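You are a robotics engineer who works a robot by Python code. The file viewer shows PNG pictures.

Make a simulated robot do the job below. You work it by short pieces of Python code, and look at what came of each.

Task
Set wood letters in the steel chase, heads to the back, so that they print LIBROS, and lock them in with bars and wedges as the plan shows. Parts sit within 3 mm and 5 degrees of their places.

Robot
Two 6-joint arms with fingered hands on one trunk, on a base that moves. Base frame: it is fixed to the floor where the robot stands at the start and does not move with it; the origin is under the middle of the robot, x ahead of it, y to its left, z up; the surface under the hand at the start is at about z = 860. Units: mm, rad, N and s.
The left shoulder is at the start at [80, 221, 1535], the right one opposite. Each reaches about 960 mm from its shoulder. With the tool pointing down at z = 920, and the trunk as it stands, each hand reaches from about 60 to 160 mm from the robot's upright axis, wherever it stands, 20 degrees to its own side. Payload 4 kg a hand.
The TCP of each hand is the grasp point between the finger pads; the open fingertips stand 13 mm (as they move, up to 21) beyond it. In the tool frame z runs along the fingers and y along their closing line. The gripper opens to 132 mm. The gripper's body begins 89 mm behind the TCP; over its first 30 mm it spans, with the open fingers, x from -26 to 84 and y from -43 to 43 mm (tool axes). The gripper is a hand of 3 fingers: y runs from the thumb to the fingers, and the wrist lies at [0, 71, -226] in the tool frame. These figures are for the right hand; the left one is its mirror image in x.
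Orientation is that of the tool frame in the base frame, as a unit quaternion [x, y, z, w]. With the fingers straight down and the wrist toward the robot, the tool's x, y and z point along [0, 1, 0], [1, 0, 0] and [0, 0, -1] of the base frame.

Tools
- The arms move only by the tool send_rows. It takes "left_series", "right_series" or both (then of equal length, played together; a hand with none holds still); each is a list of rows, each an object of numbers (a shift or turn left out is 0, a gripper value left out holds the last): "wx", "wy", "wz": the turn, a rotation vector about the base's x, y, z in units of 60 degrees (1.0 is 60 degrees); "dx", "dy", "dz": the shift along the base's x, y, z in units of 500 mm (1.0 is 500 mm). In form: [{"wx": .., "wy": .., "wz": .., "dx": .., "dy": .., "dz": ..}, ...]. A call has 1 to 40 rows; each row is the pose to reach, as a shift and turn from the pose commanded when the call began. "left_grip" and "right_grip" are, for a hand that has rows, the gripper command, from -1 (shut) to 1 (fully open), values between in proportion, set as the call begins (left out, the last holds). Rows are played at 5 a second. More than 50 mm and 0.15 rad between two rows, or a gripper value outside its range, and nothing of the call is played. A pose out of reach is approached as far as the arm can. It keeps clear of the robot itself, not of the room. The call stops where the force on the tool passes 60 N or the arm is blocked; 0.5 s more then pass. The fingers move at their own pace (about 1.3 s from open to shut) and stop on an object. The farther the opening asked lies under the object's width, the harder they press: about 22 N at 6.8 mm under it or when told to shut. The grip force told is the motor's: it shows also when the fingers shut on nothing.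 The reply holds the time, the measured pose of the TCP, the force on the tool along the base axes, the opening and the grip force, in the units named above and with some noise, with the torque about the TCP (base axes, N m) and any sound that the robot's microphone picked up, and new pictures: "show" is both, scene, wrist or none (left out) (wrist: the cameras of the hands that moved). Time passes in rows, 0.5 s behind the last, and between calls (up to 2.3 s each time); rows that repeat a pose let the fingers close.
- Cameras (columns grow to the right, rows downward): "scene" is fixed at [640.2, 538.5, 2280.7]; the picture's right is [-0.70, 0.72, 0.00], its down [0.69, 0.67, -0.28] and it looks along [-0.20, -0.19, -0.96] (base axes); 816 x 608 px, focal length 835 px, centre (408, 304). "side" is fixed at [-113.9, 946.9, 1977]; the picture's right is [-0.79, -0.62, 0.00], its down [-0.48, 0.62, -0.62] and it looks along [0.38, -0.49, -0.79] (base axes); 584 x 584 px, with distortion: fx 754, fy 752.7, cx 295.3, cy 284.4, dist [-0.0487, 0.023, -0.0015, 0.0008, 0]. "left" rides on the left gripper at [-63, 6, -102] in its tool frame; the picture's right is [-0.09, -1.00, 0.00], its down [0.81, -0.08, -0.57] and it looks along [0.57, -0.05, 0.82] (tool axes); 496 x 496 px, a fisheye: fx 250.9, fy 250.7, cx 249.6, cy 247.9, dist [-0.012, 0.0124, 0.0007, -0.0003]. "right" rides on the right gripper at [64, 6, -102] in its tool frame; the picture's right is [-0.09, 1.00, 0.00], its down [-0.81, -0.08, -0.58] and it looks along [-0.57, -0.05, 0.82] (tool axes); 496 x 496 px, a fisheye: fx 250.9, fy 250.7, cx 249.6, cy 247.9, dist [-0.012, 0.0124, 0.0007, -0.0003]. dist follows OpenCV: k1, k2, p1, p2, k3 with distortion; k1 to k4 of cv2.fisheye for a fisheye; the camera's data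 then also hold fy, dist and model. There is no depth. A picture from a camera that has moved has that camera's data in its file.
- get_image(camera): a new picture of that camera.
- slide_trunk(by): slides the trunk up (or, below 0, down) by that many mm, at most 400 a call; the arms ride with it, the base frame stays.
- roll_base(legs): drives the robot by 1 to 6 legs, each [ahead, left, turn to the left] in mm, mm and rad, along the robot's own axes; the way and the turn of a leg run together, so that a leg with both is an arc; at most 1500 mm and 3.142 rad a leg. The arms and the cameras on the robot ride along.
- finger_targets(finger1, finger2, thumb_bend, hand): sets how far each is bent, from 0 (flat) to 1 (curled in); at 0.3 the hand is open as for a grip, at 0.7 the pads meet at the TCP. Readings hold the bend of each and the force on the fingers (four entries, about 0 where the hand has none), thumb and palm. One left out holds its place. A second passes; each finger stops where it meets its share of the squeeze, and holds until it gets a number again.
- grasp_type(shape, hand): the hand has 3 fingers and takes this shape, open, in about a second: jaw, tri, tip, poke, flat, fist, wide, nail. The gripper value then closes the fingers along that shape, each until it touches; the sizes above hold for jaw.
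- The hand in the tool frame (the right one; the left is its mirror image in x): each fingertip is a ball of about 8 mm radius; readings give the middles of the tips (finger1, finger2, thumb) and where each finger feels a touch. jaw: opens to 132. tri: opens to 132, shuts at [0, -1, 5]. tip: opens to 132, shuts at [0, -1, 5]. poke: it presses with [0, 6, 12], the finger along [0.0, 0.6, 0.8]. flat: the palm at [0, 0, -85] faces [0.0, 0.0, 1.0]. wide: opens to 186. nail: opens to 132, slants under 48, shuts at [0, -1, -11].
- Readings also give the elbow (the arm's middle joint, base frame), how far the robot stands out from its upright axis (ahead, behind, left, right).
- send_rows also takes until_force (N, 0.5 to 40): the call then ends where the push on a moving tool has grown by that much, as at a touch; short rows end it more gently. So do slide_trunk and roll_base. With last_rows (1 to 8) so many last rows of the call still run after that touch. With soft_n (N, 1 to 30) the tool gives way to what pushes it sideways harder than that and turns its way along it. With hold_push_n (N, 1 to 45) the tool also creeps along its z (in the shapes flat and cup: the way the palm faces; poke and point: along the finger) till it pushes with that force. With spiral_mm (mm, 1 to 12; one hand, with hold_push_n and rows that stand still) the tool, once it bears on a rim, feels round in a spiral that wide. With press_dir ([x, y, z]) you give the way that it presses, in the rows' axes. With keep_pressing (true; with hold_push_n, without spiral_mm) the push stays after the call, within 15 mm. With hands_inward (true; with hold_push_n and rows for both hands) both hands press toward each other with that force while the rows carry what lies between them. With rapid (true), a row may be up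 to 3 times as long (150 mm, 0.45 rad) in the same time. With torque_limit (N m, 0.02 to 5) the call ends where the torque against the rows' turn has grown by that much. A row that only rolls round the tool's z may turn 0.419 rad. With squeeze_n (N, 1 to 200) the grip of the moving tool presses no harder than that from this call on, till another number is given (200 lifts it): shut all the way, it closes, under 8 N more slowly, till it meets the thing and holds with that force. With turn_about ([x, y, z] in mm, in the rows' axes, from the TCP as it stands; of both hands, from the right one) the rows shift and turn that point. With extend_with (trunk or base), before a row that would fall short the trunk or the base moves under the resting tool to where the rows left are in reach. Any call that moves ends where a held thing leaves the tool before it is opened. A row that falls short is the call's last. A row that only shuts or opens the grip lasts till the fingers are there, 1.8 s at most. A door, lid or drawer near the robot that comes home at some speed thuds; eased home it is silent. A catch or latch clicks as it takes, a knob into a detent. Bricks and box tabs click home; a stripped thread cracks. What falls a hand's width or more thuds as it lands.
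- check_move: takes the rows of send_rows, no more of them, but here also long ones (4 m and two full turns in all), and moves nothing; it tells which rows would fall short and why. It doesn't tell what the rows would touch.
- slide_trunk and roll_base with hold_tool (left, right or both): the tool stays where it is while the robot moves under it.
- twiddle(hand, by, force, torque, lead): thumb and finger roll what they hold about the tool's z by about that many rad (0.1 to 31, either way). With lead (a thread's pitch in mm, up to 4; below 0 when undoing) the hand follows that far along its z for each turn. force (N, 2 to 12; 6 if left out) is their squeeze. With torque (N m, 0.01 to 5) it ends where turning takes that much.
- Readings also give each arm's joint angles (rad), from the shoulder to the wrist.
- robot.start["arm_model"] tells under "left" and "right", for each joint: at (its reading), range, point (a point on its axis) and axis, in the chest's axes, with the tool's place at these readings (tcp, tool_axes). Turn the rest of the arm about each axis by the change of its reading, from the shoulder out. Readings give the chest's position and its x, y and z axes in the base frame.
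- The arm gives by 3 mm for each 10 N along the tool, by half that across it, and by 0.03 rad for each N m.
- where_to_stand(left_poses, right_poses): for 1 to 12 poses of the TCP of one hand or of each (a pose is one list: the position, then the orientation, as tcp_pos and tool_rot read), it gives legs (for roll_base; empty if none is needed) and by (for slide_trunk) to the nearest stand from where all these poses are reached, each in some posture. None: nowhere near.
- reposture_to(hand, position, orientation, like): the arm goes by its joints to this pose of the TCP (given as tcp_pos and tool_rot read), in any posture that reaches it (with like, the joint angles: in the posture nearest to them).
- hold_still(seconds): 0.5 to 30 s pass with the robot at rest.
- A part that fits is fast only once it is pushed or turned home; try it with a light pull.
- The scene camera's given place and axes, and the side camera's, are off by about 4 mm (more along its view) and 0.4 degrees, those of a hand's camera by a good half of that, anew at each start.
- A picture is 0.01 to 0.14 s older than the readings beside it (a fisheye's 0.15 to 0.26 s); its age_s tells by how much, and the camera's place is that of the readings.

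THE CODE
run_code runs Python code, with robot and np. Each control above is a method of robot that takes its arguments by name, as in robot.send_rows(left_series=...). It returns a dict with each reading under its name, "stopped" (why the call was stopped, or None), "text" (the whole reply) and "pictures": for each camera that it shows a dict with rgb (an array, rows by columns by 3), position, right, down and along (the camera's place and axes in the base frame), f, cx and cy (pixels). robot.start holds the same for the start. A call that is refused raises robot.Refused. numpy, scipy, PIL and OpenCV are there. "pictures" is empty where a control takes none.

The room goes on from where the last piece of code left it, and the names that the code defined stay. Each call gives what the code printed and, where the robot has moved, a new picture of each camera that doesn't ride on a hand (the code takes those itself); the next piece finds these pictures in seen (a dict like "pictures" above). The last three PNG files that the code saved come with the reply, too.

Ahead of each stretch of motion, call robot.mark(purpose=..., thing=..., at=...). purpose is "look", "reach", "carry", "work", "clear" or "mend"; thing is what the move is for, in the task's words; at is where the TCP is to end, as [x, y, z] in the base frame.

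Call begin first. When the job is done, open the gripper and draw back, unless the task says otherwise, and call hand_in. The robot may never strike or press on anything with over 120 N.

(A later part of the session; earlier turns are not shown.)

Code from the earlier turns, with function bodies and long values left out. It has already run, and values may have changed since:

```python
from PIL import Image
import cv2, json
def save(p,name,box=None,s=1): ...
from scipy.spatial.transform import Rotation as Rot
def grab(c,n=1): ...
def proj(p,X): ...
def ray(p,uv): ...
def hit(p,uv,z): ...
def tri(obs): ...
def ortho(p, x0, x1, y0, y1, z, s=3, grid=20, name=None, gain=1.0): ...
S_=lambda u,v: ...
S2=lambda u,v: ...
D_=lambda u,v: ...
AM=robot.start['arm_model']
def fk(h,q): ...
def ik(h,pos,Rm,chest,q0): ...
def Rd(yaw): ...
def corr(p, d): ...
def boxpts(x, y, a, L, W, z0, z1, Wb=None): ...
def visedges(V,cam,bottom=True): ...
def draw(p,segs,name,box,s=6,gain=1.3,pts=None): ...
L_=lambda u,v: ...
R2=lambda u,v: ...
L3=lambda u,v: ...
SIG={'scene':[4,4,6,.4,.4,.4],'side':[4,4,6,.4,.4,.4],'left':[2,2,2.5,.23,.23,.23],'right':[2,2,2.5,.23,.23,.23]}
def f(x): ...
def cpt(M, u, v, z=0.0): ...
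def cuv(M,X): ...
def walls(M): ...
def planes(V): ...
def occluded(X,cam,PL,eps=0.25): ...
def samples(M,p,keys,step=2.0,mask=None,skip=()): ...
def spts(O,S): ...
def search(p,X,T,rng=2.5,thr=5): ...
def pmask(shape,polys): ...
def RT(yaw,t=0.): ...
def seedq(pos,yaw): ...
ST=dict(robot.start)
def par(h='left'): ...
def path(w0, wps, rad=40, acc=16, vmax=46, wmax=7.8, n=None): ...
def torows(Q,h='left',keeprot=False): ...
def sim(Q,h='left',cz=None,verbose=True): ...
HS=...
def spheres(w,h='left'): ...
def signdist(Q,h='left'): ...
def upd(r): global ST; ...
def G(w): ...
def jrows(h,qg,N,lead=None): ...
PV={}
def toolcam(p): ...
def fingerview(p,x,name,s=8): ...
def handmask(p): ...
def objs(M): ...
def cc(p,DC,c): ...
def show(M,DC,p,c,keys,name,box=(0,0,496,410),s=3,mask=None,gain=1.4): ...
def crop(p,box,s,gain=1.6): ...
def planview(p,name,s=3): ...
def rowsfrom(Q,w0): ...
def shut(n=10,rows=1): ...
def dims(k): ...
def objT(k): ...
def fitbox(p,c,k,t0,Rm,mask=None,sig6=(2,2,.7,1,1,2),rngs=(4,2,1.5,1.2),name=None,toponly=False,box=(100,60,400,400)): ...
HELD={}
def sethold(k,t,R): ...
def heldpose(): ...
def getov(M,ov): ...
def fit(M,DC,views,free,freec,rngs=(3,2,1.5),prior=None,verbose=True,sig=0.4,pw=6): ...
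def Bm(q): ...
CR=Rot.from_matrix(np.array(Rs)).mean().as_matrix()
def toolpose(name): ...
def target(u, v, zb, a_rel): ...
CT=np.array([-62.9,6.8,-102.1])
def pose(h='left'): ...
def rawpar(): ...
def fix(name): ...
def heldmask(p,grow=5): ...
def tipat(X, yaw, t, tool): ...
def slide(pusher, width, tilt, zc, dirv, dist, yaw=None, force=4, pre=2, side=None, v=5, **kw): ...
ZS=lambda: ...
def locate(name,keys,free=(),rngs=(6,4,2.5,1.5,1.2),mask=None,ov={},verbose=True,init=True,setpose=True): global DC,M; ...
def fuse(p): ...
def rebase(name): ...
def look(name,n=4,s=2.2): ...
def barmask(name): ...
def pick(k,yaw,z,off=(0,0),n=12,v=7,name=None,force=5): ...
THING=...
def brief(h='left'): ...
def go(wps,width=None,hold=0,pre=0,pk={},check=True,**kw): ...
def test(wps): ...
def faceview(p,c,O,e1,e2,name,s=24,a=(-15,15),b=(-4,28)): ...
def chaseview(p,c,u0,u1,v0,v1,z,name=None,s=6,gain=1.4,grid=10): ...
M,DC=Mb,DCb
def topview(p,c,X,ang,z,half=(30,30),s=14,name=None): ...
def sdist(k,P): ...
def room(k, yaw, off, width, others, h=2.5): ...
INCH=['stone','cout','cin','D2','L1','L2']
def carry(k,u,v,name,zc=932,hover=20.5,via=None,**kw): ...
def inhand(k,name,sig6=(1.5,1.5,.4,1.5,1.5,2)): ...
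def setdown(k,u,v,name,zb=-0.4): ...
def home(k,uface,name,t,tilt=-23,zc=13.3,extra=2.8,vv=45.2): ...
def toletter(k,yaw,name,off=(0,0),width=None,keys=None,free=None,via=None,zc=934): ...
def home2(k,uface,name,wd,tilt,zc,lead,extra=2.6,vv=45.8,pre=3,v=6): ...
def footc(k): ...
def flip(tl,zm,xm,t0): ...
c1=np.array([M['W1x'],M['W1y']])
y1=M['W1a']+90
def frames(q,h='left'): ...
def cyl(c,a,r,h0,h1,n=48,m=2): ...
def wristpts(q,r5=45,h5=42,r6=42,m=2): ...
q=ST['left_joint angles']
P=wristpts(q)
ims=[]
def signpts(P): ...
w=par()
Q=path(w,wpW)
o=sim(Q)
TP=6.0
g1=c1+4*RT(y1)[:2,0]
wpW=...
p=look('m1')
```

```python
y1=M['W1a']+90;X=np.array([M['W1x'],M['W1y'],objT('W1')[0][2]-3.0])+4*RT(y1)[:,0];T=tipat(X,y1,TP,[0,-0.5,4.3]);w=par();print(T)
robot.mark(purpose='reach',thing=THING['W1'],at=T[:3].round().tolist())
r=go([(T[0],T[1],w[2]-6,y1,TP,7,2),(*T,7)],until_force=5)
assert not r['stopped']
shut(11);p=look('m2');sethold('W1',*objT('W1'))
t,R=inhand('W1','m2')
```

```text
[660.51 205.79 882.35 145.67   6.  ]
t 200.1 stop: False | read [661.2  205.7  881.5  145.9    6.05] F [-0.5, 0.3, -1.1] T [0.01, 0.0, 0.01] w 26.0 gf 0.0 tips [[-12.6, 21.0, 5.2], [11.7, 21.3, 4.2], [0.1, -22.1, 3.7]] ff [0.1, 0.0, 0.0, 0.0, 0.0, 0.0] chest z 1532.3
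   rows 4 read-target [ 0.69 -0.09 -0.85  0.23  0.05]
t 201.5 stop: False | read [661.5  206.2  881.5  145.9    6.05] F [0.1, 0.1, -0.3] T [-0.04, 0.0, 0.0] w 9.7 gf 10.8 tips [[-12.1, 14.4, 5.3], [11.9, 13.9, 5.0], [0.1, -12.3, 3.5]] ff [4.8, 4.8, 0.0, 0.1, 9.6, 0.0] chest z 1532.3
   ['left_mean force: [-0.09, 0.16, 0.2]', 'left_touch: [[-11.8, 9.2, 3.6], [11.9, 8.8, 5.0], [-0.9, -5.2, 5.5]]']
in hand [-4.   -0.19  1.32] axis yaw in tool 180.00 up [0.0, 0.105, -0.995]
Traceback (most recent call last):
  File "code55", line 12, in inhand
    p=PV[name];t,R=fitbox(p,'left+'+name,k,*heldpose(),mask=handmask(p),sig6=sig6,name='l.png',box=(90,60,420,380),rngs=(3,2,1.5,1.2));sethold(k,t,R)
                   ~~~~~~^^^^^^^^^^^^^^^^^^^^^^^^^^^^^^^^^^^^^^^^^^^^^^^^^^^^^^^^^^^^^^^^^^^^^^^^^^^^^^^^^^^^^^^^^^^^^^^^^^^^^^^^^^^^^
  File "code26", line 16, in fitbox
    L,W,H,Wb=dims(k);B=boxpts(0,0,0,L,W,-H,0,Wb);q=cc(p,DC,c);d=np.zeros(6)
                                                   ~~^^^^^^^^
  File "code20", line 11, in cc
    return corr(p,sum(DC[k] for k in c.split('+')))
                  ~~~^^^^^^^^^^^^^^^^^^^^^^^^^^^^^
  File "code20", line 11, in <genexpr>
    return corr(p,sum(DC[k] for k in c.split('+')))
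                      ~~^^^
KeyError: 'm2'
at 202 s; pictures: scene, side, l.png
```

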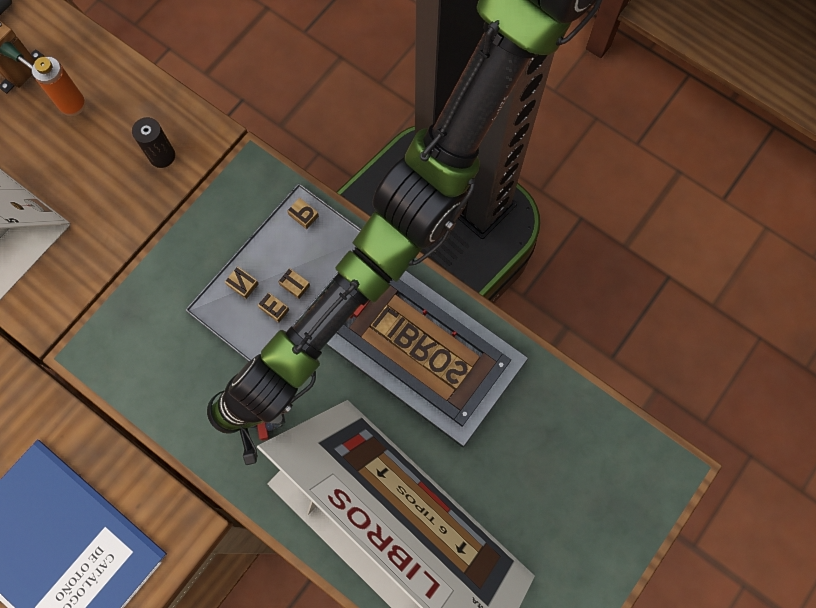

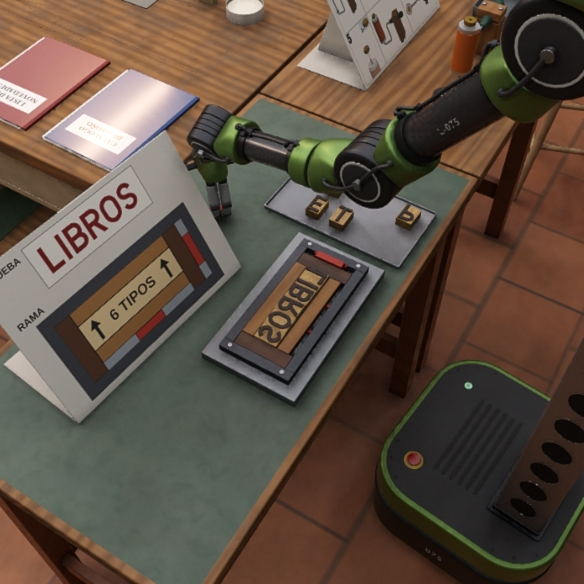

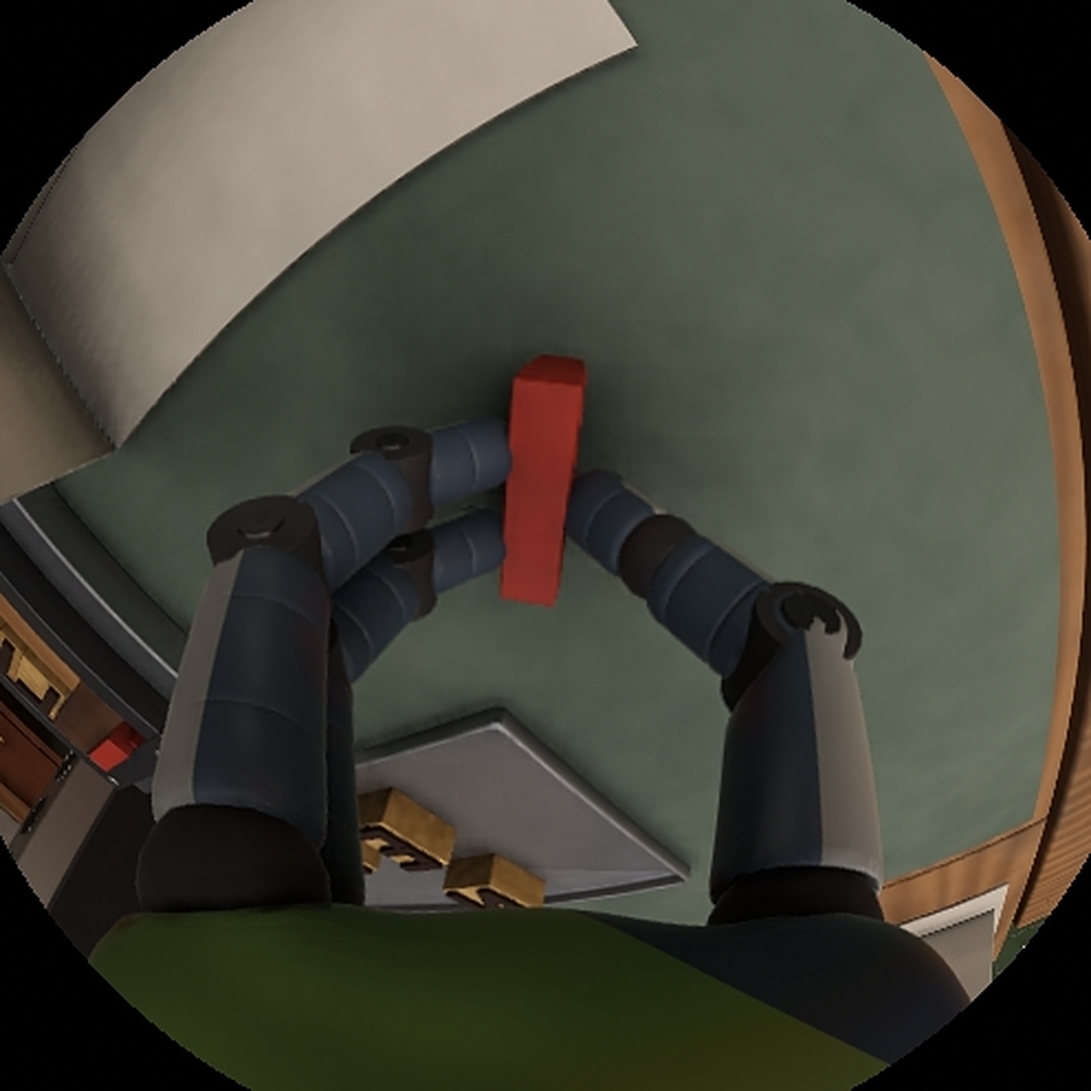

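```python
p=PV['m2'];B_=Bm(p);tp=p['position']-B_@CR.T@CT;DC['m2']=np.r_[B_.T@(pose()[0]-tp),0,0,0];SIG['m2']=[1,1,1,.12,.12,.12]
t,R=inhand('W1','m2',sig6=(1.5,1.5,.8,2.5,1.5,2));t,R=inhand('W1','m2',sig6=(1.5,1.5,.8,2.5,1.5,2))
def wtarget(u,vB,hB,th):
    # tool pose that puts the middle of the foot's back edge at (u,vB,hB), the foot's front edge raised by th deg, the wedge along the chase
    tH,RH=HELD['t'],HELD['R'];H=M['hw'];s=1 if (RH[:,1][1]<0) else -1      # wedge y axis toward the thumb side = back
    Bt=tH+RH@np.array([0,s*M['WB']/2,-H]);up=RH[:,2];t0=np.degrees(np.arctan2(up[1],-up[2]))
    ax=RH[:,0]*np.sign(RH[0,0]);tl=t0+th;yaw=M['ca']+180
    for _ in range(3):
        a=RT(yaw,tl)@ax;yaw+=((M['ca']-90)-np.degrees(np.arctan2(a[1],a[0]))+180)%360-180
    return tipat(cpt(M,u,vB,ZS()+hB),yaw,tl,Bt)
print(HELD)
for a in [(119.8,97,21,18),(119.8,96.8,13.9,18),(119.8,93.5,12.6,14),(119.8,92.5,10,2.5)]:
    T=wtarget(*a);nail=T[:3]+RT(T[3],T[4])@[0,-14.5,15];print(a,T,'nail',cuv(M,nail),nail[2]-ZS(),sim(np.array([(430,270,935,160,10),T]),verbose=False)[-1])
```

```text
fitbox W1 n 34 med 0.27 d [ 0.07  1.09 -0.11 -0.63  1.13 -1.95]
in hand [-4.07  0.89  1.54] axis yaw in tool -177.94 up [-0.02, 0.115, -0.993]
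W1 top uv [ 256.97 -216.01] foot uv [ 257.43 -215.9 ] foot z -20.4 yaw 47.06
fitbox W1 n 74 med 0.34 d [-0.04  0.92  0.31  1.02  0.35  2.4 ]
in hand [-4.07  1.84  1.33] axis yaw in tool 179.71 up [-0.026, 0.097, -0.995]
W1 top uv [ 256.36 -215.31] foot uv [ 256.67 -214.84] foot z -20.1 yaw 49.46
{'k': 'W1', 't': array([-4.07,  1.84,  1.33]), 'R': array([[-1.  ,  0.01, -0.03],
       [ 0.01,  1.  ,  0.1 ],
       [ 0.03,  0.1 , -0.99]])}
(119.8, 97, 21, 18) [339.58 306.6  923.24 185.78  23.58] nail [123.54  85.69] 23.505393097683623 [ 0.3  -0.22  0.    1.89  0.06 -1.4   2.94  0.  ]
(119.8, 96.8, 13.9, 18) [339.78 306.62 916.14 185.78  23.58] nail [123.54  85.49] 16.4053930976836 [ 0.3  -0.22  0.    1.87  0.06 -1.38  2.93  0.  ]
(119.8, 93.5, 12.6, 14) [341.52 306.85 915.07 185.87  19.58] nail [123.52  82.39] 15.892095198989637 [ 0.32 -0.25  0.    1.91  0.08 -1.31  2.92  0.  ]
(119.8, 92.5, 10, 2.5) [338.06 306.5  912.53 186.15   8.08] nail [123.46  82.25] 15.451524534907321 [ 0.36 -0.39  0.    1.99  0.15 -1.07  2.85  0.  ]
at 202 s; pictures: l.png
```

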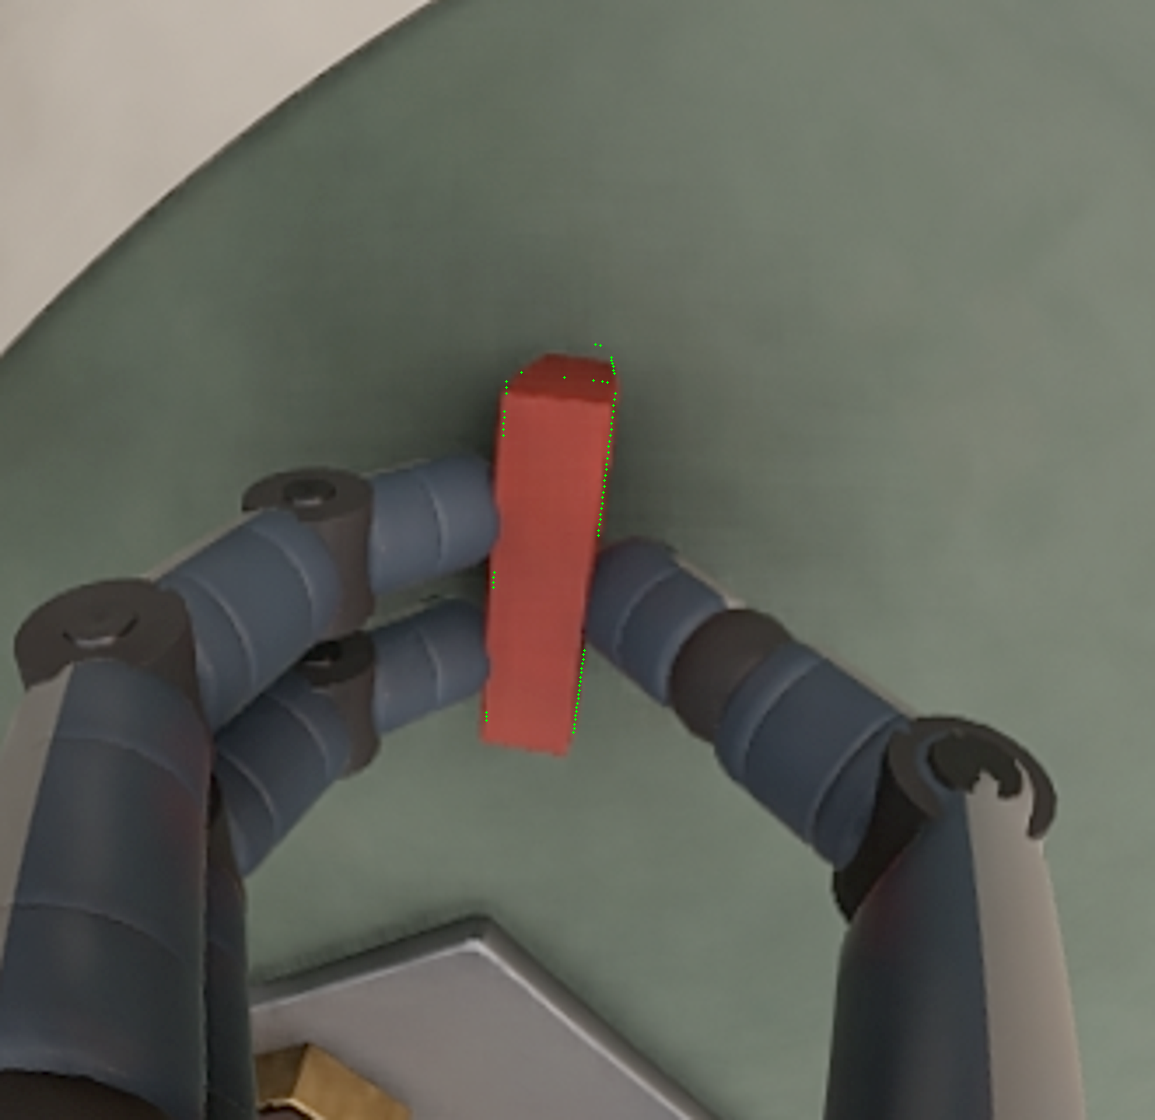

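```python
def refit(k,name,rngs=(7,5,3,2,1.5,1.2),sig6=(3,3,2,5,3,3)):
    p=PV[name];t,R=fitbox(p,'left+'+name,k,*heldpose(),mask=handmask(p),sig6=sig6,name='l.png',box=(170,90,330,300),rngs=rngs);sethold(k,t,R)
    H=dims(k)[2];print(k,'top uv',cuv(M,t),'foot uv',cuv(M,t-R[:,2]*H),'foot z %.1f'%((t-R[:,2]*H)[2]-ZS()),'up',R[:,2]);return t,R
HELD['t']=np.array([-2.6,2.2,0.3]);HELD['R']=Rot.from_euler('x',10,degrees=True).as_matrix()@np.diag([-1.,1,-1]);print(HELD['R'][:,2])
t,R=refit('W1','m2');t,R=refit('W1','m2',rngs=(2,1.5,1.2))
```

```text
[ 0.    0.17 -0.98]
fitbox W1 n 127 med 0.26 d [-0.31 -0.37  1.52  1.46 -0.24  0.45]
in hand [-2.29  2.1  -1.26] axis yaw in tool 179.51 up [0.004, 0.149, -0.989]
W1 top uv [ 257.72 -214.15] foot uv [ 258.27 -214.91] foot z -17.4 up [-0.04  0.02  1.  ]
fitbox W1 n 129 med 0.29 d [ 0.05 -0.    0.13  0.15 -0.08 -0.06]
in hand [-2.33  2.11 -1.39] axis yaw in tool 179.56 up [0.005, 0.146, -0.989]
W1 top uv [ 257.69 -214.17] foot uv [ 258.18 -214.91] foot z -17.3 up [-0.04  0.02  1.  ]
at 202 s; pictures: l.png
```

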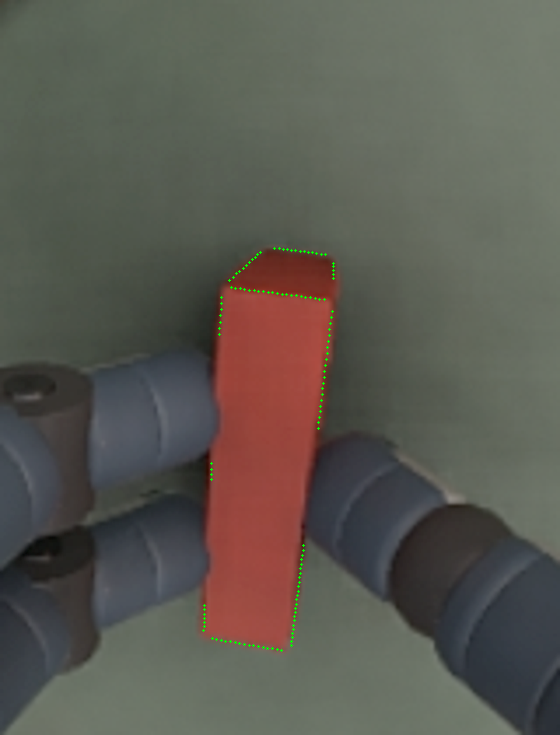

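```python
for nm in ('m1','m2'):
    keep=DC[nm].copy();Mk=dict(M)
    SIG[nm]=[3,3,3,.2,.2,.2]
    M2,D2_=fit(M,DC,[(PV[nm],'left+'+nm,['E','N','T','stone','cout'],handmask(PV[nm]),{})],[],[nm],rngs=(6,4,2.5,1.5,1.2),pw=4)
    DC[nm]=D2_[nm];print(nm,toolpose(nm)[0] if callable(toolpose) else None);DC[nm]=keep;SIG[nm]=[1,1,1,.12,.12,.12]
a=ortho(cc(PV['m1'],DC,'left+m1'),520,820,60,340,860.5,s=2.2,gain=1.4,grid=0);b=ortho(cc(PV['m2'],DC,'left+m2'),520,820,60,340,860.5,s=2.2,gain=1.4,grid=0)
ga=cv2.cvtColor(a,cv2.COLOR_RGB2GRAY);gb=cv2.cvtColor(b,cv2.COLOR_RGB2GRAY)
Image.fromarray(np.hstack([a,b,np.stack([ga,gb,gb],-1)])).save('a.png')
```

```text
left+m1 270 0.41; 
{}
{'m1': array([ 0.42,  1.73, -1.77,  0.13, -0.02, -0.26])}
m1 [661.29 202.75 906.86]
left+m2 198 0.21; 
{}
{'m2': array([ 0.4 , -0.88, -1.56, -0.02,  0.08,  0.06])}
m2 [662.87 206.91 882.19]
at 202 s; pictures: a.png
```

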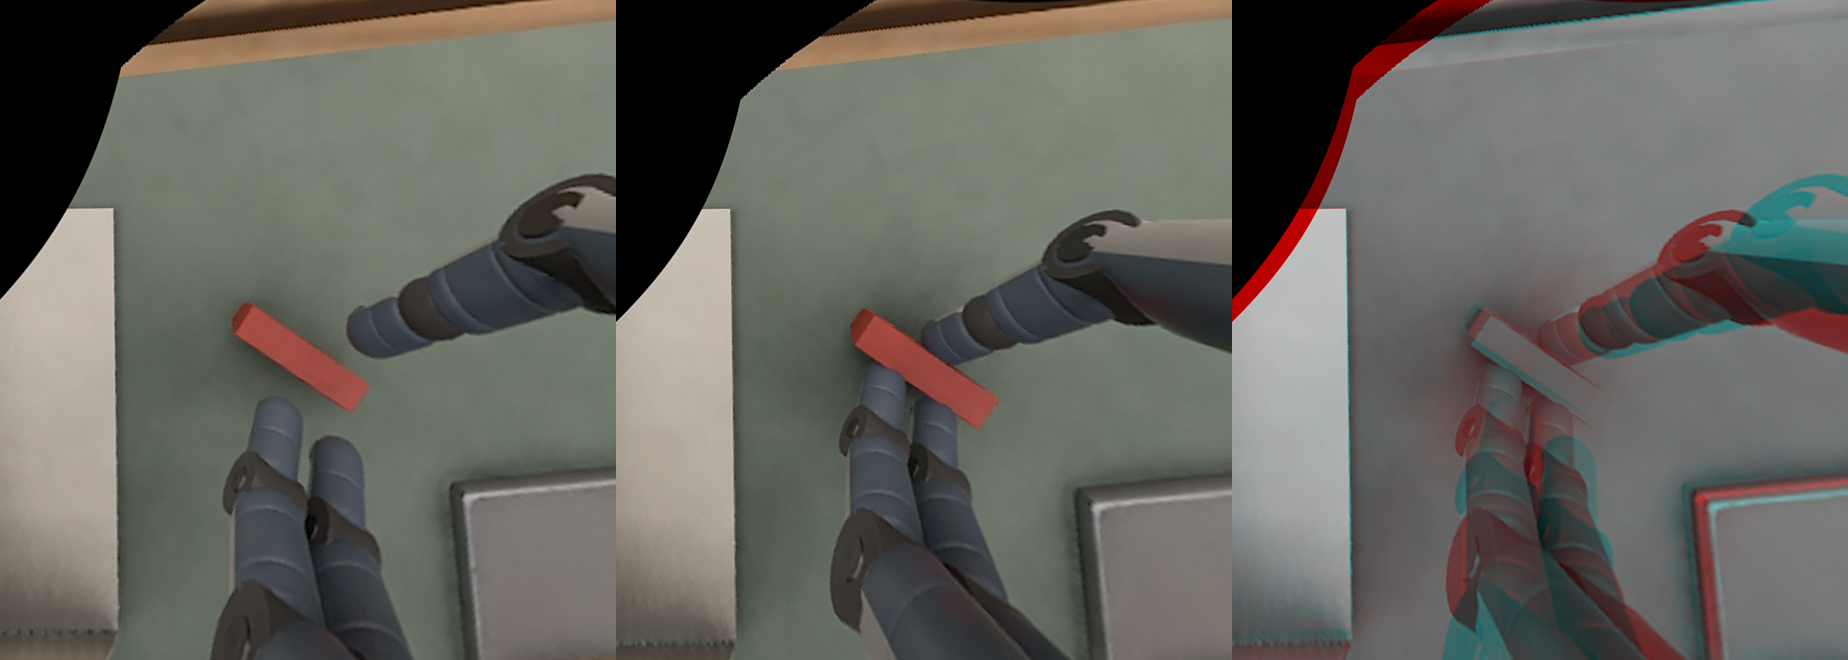

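```python
w=par();T=w.copy();T[:2]+=1.3*RT(w[3])[:2,1]
robot.mark(purpose='mend',thing=THING['W1'],at=T[:3].round().tolist())
go([(*T,3)],width=20,pre=2)
p=look('m3');B_=Bm(p);tp=p['position']-B_@CR.T@CT;DC['m3']=np.r_[B_.T@(pose()[0]-tp),0,0,0];SIG['m3']=[1,1,1,.12,.12,.12]
HELD['t']=np.array([-2.8,0.2,1.0]);HELD['R']=Rot.from_euler('x',6,degrees=True).as_matrix()@np.diag([-1.,1,-1])
t,R=refit('W1','m3');t,R=refit('W1','m3',rngs=(2,1.5,1.2))
```

```text
t 203.3 stop: False | read [659.4  207.1  882.7  145.9    6.05] F [0.3, -0.2, -0.2] T [0.01, 0.02, 0.0] w 17.9 gf 0.1 tips [[-12.2, 17.9, 4.4], [11.4, 18.1, 4.4], [0.0, -19.3, 4.7]] ff [0.0, 0.0, 0.0, 0.0, 0.0, 0.0] chest z 1532.3
   rows 3 read-target [-0.04  0.58  0.35  0.23  0.05]
fitbox W1 n 198 med 0.24 d [-0.76  1.07  0.73 -0.07  0.13  0.17]
in hand [-2.04  1.34  0.39] axis yaw in tool 179.84 up [-0.002, 0.106, -0.994]
W1 top uv [ 257.44 -213.44] foot uv [ 257.49 -213.43] foot z -19.2 up [0. 0. 1.]
fitbox W1 n 198 med 0.24 d [ 0.01 -0.    0.04 -0.01 -0.02  0.  ]
in hand [-2.06  1.34  0.35] axis yaw in tool 179.84 up [-0.002, 0.106, -0.994]
W1 top uv [ 257.43 -213.45] foot uv [ 257.48 -213.45] foot z -19.1 up [-0.  0.  1.]
at 203 s; pictures: scene, side, l.png
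```

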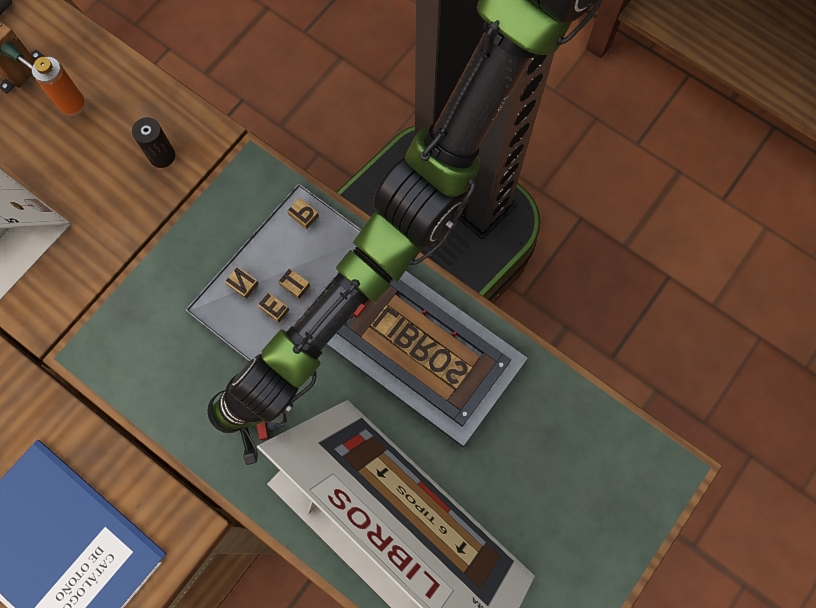

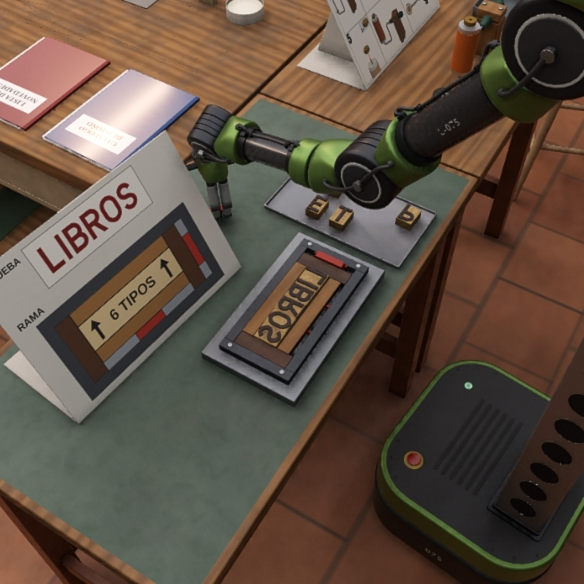

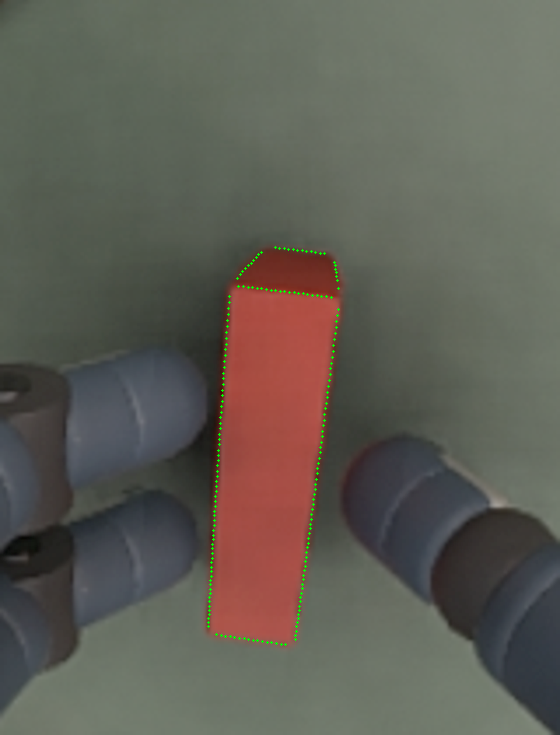

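```python
t,R=heldpose();w=par();tl=4.5
X=t+[0,0,-2.6]+2.1*RT(w[3])[:,0];T=tipat(X,w[3],tl,[0,-0.35,4.3]);print(w,T)
go([(*T,3)])
shut(11);p=look('m4');B_=Bm(p);tp=p['position']-B_@CR.T@CT;DC['m4']=np.r_[B_.T@(pose()[0]-tp),0,0,0];SIG['m4']=[1,1,1,.12,.12,.12]
sethold('W1',t,R)
t,R=refit('W1','m4');t,R=refit('W1','m4',rngs=(2,1.5,1.2))
for a in [(119.8,97,21,18),(119.8,96.8,13.9,18),(119.8,93.5,12.6,14),(119.8,92.5,10,4)]:
    T=wtarget(*a);nail=T[:3]+RT(T[3],T[4])@[0,-14.5,15];print(a,T,'nail',cuv(M,nail),nail[2]-ZS(),sim(np.array([(430,270,935,160,10),T]),verbose=False)[-1])
```

```text
[659.44 206.52 882.35 145.67   6.  ] [658.28 207.27 883.85 145.67   4.5 ]
t 204.2 stop: False | read [659.4  208.4  883.5  145.86   4.57] F [-0.9, 0.8, -0.4] T [0.01, 0.01, -0.01] w 17.9 gf 0.2 tips [[-12.2, 17.9, 4.4], [11.4, 18.1, 4.4], [0.0, -19.3, 4.7]] ff [0.0, 0.0, 0.1, 0.0, 0.0, 0.0] chest z 1532.3
   rows 3 read-target [ 1.12  1.13 -0.35  0.19  0.07]
t 205.2 stop: False | read [659.1  208.1  883.4  145.86   4.62] F [-0.2, 0.0, -0.8] T [-0.01, 0.0, 0.03] w 10.2 gf 11.5 tips [[-12.3, 13.2, 5.1], [11.8, 13.1, 4.9], [0.7, -13.7, 3.9]] ff [5.1, 5.0, 0.0, 0.1, 10.0, 0.0] chest z 1532.3
   ['left_mean force: [-0.21, -0.08, 0.22]', 'left_touch: [[-11.5, 6.9, 4.1], [12.0, 7.3, 3.3], [-0.1, -6.8, 5.6]]']
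in hand [-2.1  -0.15  1.71] axis yaw in tool 179.84 up [-0.002, 0.08, -0.997]
fitbox W1 n 129 med 0.23 d [-0.24  0.73  1.86 -2.25  0.11 -0.11]
in hand [-1.86  0.73 -0.09] axis yaw in tool 179.96 up [-0.004, 0.119, -0.993]
W1 top uv [ 257.13 -212.75] foot uv [ 257.76 -213.34] foot z -17.3 up [-0.03  0.03  1.  ]
fitbox W1 n 128 med 0.23 d [ 0.06  0.    0.16 -0.15 -0.08 -0.05]
in hand [-1.92  0.75 -0.24] axis yaw in tool 179.99 up [-0.002, 0.122, -0.993]
W1 top uv [ 257.08 -212.78] foot uv [ 257.72 -213.44] foot z -17.1 up [-0.03  0.03  1.  ]
(119.8, 97, 21, 18) [337.79 308.16 922.22 186.59  24.98] nail [121.68  87.76] 22.316964904304086 [ 0.31 -0.21  0.    1.88  0.05 -1.42  2.95  0.  ]
(119.8, 96.8, 13.9, 18) [337.99 308.18 915.12 186.59  24.98] nail [121.68  87.56] 15.216964904304064 [ 0.31 -0.2   0.    1.86  0.05 -1.4   2.95  0.  ]
(119.8, 93.5, 12.6, 14) [339.81 308.4  913.94 186.59  20.98] nail [121.68  84.38] 14.558378930129948 [ 0.32 -0.24  0.    1.89  0.07 -1.33  2.93  0.  ]
(119.8, 92.5, 10, 4) [337.14 308.09 911.19 186.62  10.98] nail [121.68  83.85] 13.513454368332532 [ 0.35 -0.36  0.    1.97  0.13 -1.13  2.88  0.  ]
at 205 s; pictures: scene, side, l.png
```

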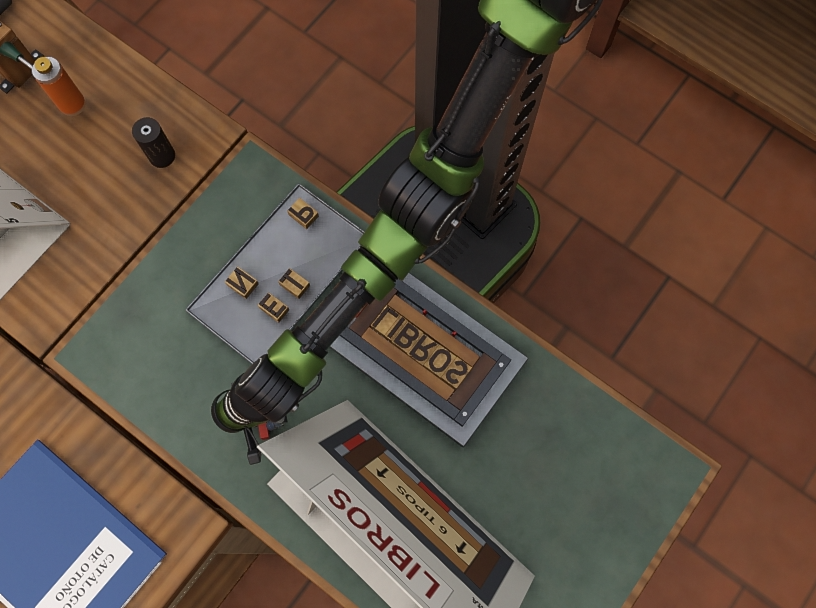

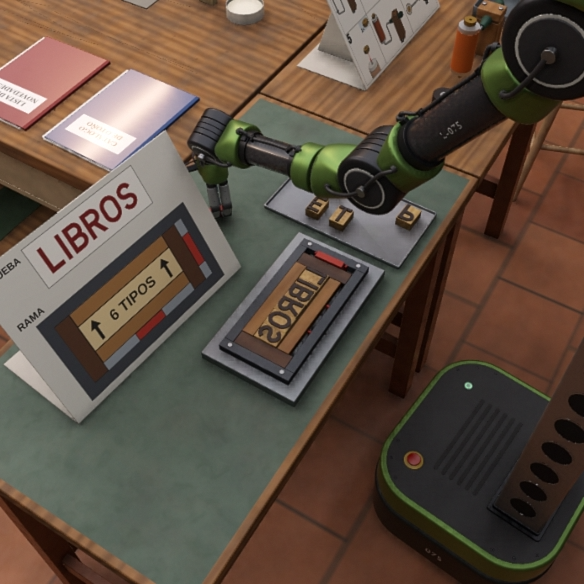

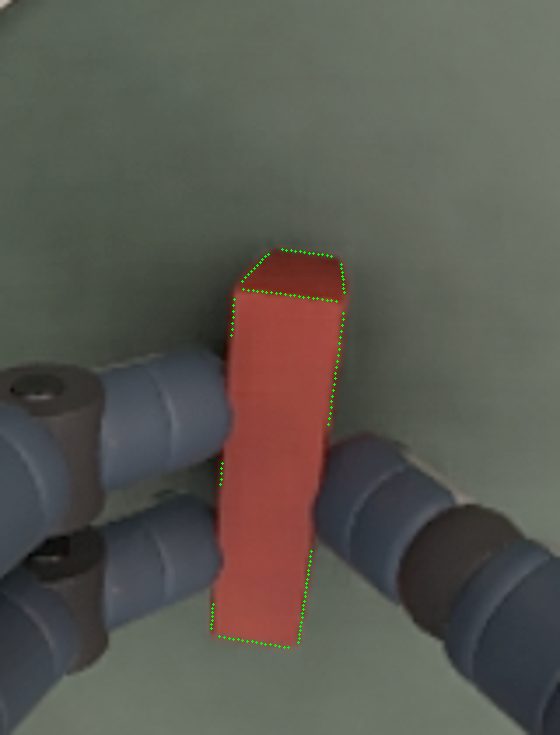

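```python
w=par();T=wtarget(119.8,97,20.5,14);print(T)
wp=[(w[0]-2,w[1]-5,925,w[3],w[4],22,12),(560,185,936,150,8,46,60),(T[0]+22,T[1]-6,T[2]+14,T[3]-3,T[4]-2,46,14),(*T,12)]
Q=path(w,wp);o=sim(Q);print(len(Q),signdist(Q),min(signpts(wristpts(x[:7],m=7)) for x in o))
robot.mark(purpose='carry',thing=THING['W1'],at=wtarget(119.8,93,12,2)[:3].round().tolist())
go(wp);p=look('m5');M['W1x'],M['W1y']=5000.,5000.
locate('m5',INCH,mask=heldmask(p))
t,R=refit('W1','m5',rngs=(3,2,1.5,1.2),sig6=(1.5,1.5,.8,2,1.5,2));footc('W1')
locate('m5',INCH,['L2x','L2y','L2a'],mask=heldmask(p),rngs=(3,2,1.2),init=False);print(cuv(M,[M['L2x'],M['L2y']]),M['L2a']-M['ca']);footc('W1')
show(M,DC,p,'left+m5',INCH,'a.png',s=2.6,mask=handmask(p)|heldmask(p))
```

```text
[336.33 307.99 921.84 186.59  20.98]
left 14 rows; ik err max 0.0, q6 -1.36..-0.93, elbow min 0.93, |q7| max 2.93, max dq 0.17
14 15.131313408970911 16.32223099206599
t 208.6 stop: False | read [336.1  309.   921.8  187.03  20.88] F [0.1, 0.8, -0.4] T [0.02, 0.02, 0.03] w 9.5 gf 10.9 tips [[-12.3, 13.2, 5.1], [11.8, 13.1, 4.9], [0.7, -13.7, 3.9]] ff [4.9, 4.9, 0.0, 0.0, 9.8, 0.0] chest z 1533.0
   ['left_touch: [[-11.1, 8.2, 3.9], [12.0, 6.9, 4.2], [-0.5, -7.5, 4.5]]']
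   rows 14 read-target [-0.23  1.01 -0.04  0.44 -0.1 ]
left+m5 1267 0.32; 
{}
{'m5': array([-0.43,  0.28, -1.02,  0.04,  0.  , -0.03])}
pose by vision [336.53 309.91 921.78 187.02  20.94]
fitbox W1 n 126 med 0.27 d [ 0.05  0.16 -0.17 -0.38 -0.53 -0.37]
in hand [-1.97  0.89 -0.06] axis yaw in tool -179.71 up [0.007, 0.128, -0.992]
W1 top uv [117.83  96.45] foot uv [117.58 101.4 ] foot z 21.5 up [0.23 0.02 0.97]
  end [([145.4, 96.7], 20.0), ([145.4, 106.2], 22.3)]
  end [([89.7, 96.6], 20.7), ([89.7, 106.1], 23.0)]
left+m5 1300 0.30; 
{'L2x': 347.73, 'L2y': 311.65, 'L2a': 96.31}
{'m5': array([-0.34,  0.36, -1.13,  0.08, -0.06, -0.01])}
pose by vision [336.51 309.97 921.88 186.96  20.98]
[119.35  84.29] 89.6594090896883
  end [([145.4, 96.7], 20.1), ([145.4, 106.2], 22.4)]
  end [([89.6, 96.6], 20.8), ([89.7, 106.1], 23.1)]
at 209 s; pictures: scene, side, l.png, a.png
```

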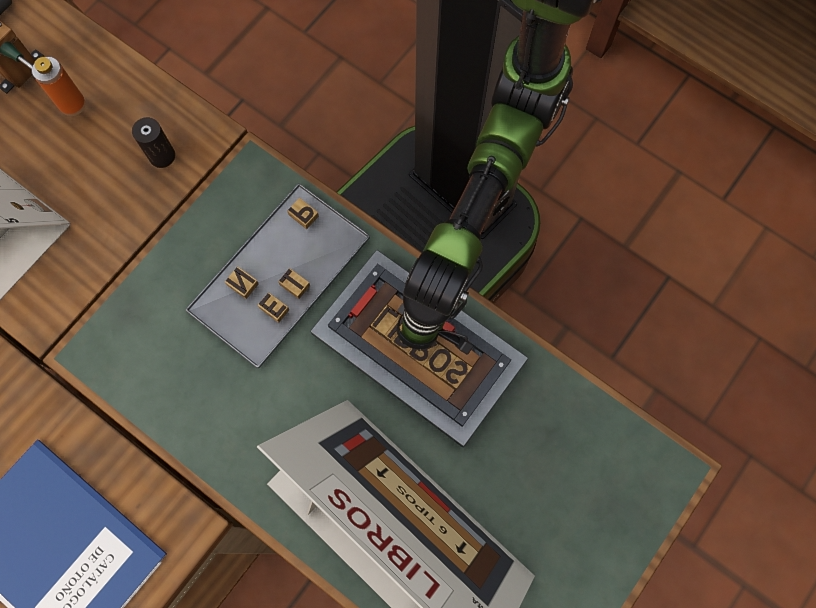

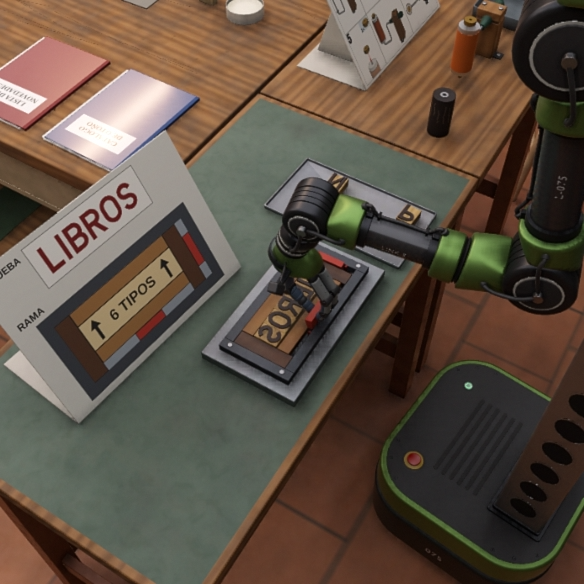

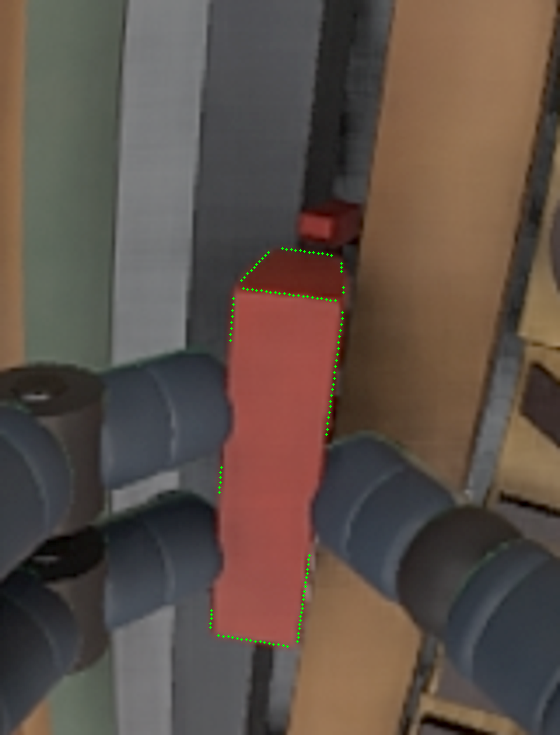

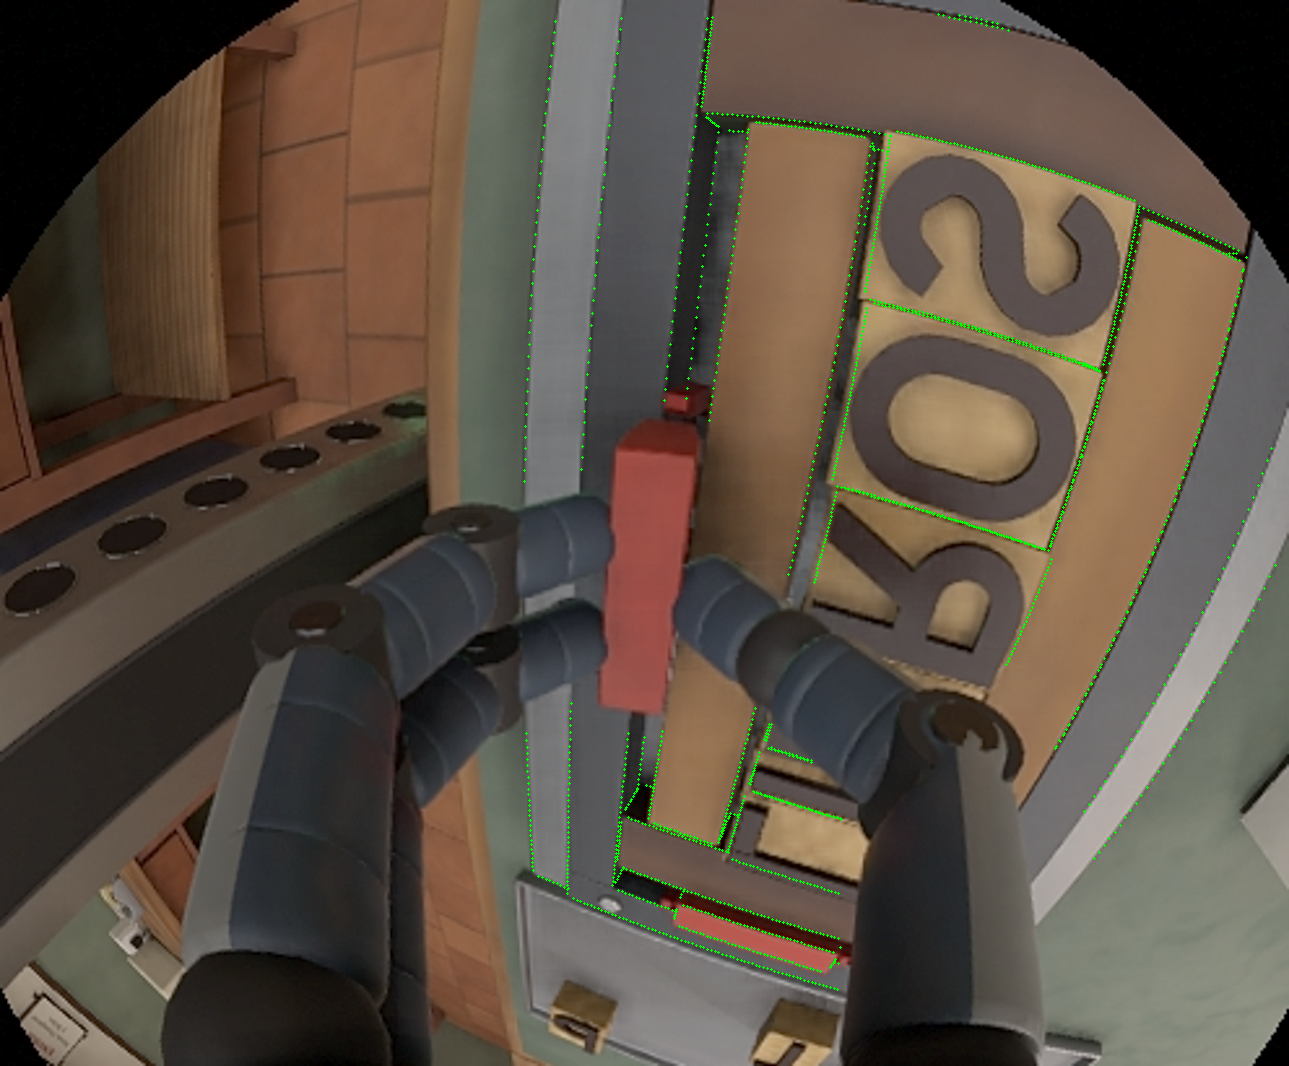

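```python
chaseview(PV['m5'],'left+m5',60,130,65,120,15.6,'a.png',s=14,gain=1.8,grid=5)
chaseview(PV['j5'],'left+j5',75,165,85,115,15.6,'b.png',s=12,gain=1.8,grid=5);
```

```text
at 209 s; pictures: a.png, b.png
```

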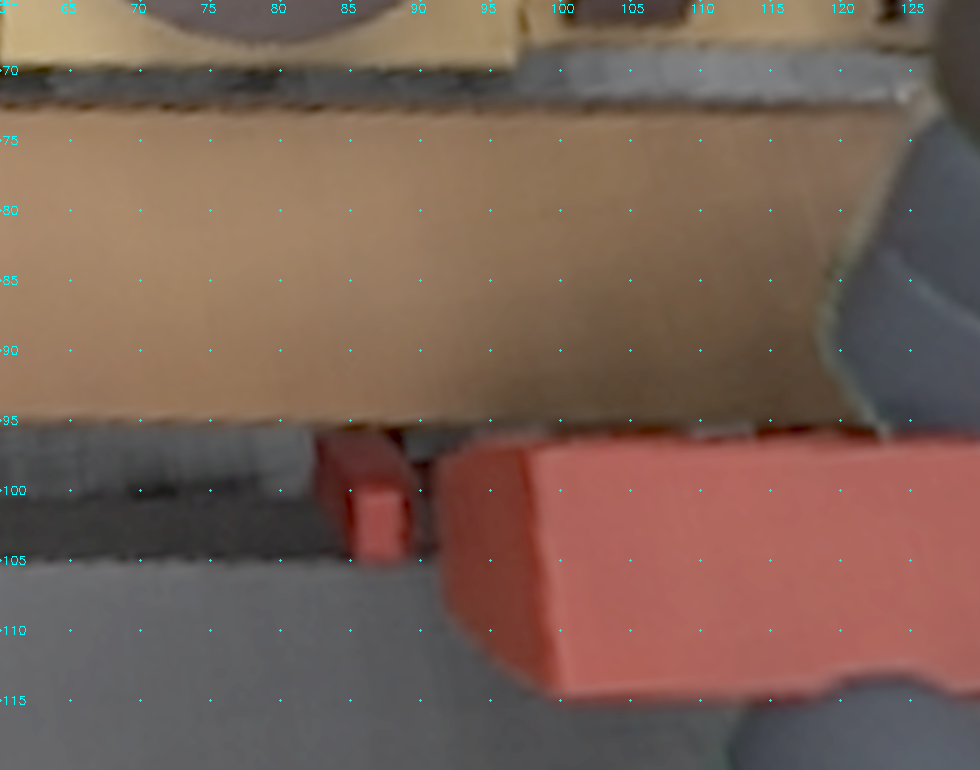

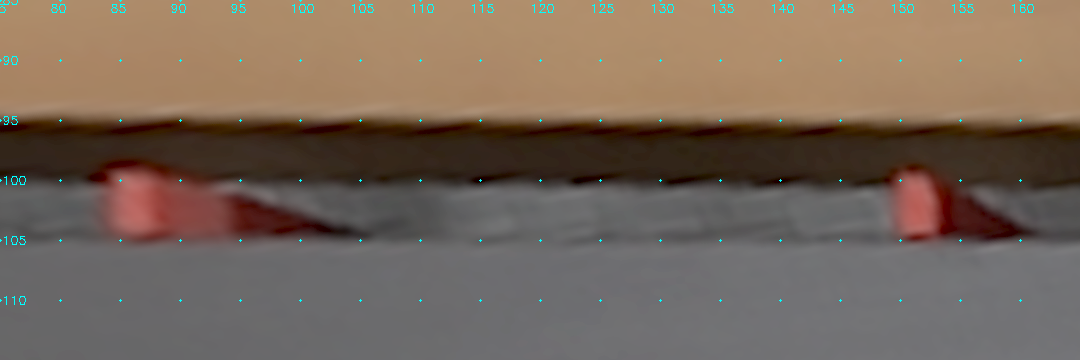

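```python
T=wtarget(119.5,97.4,13.2,14);w=par();print(w,T)
r=go([(T[0],T[1],w[2]-2,T[3],T[4],2.5,0.8),(*T,2)],until_force=6,hold=1)
p=look('m6');locate('m6',INCH,mask=heldmask(p),rngs=(4,2.5,1.5,1.2))
t,R=refit('W1','m6',rngs=(3,2,1.5,1.2),sig6=(1.5,1.5,.8,2,1.5,2));footc('W1')
```

```text
[336.51 309.97 921.88 186.96  20.98] [336.13 308.07 914.66 187.08  21.36]
t 209.8 stop: False | read [335.6  307.6  916.1  186.82  21.39] F [-0.1, 0.6, 3.1] T [0.0, -0.01, 0.0] w 9.6 gf 10.9 tips [[-12.3, 13.2, 5.1], [11.8, 13.1, 4.9], [0.7, -13.7, 3.9]] ff [5.2, 5.4, 0.1, 0.1, 10.0, 0.0] chest z 1533.1
   ['left_touch: [[-11.8, 7.3, 5.3], [11.9, 7.2, 5.2], [-0.1, -6.6, 4.9]]']
   rows 5 read-target [-0.53 -0.47  1.44 -0.26  0.02]
left+m6 1314 0.31; 
{}
{'m6': array([-0.34, -0.69, -0.52,  0.07,  0.1 , -0.1 ])}
pose by vision [336.07 308.6  915.83 186.94  21.36]
fitbox W1 n 129 med 0.25 d [ 0.02  0.2   0.21 -0.45  0.1  -0.23]
in hand [-1.99  1.11 -0.24] axis yaw in tool -179.46 up [0.005, 0.136, -0.991]
W1 top uv [119.06  97.19] foot uv [118.91 102.14] foot z 15.8 up [0.23 0.02 0.97]
  end [([146.8, 97.5], 14.5), ([146.7, 107.1], 16.8)]
  end [([91.1, 97.2], 14.8), ([91.0, 106.7], 17.1)]
at 210 s; pictures: scene, side, l.png
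```

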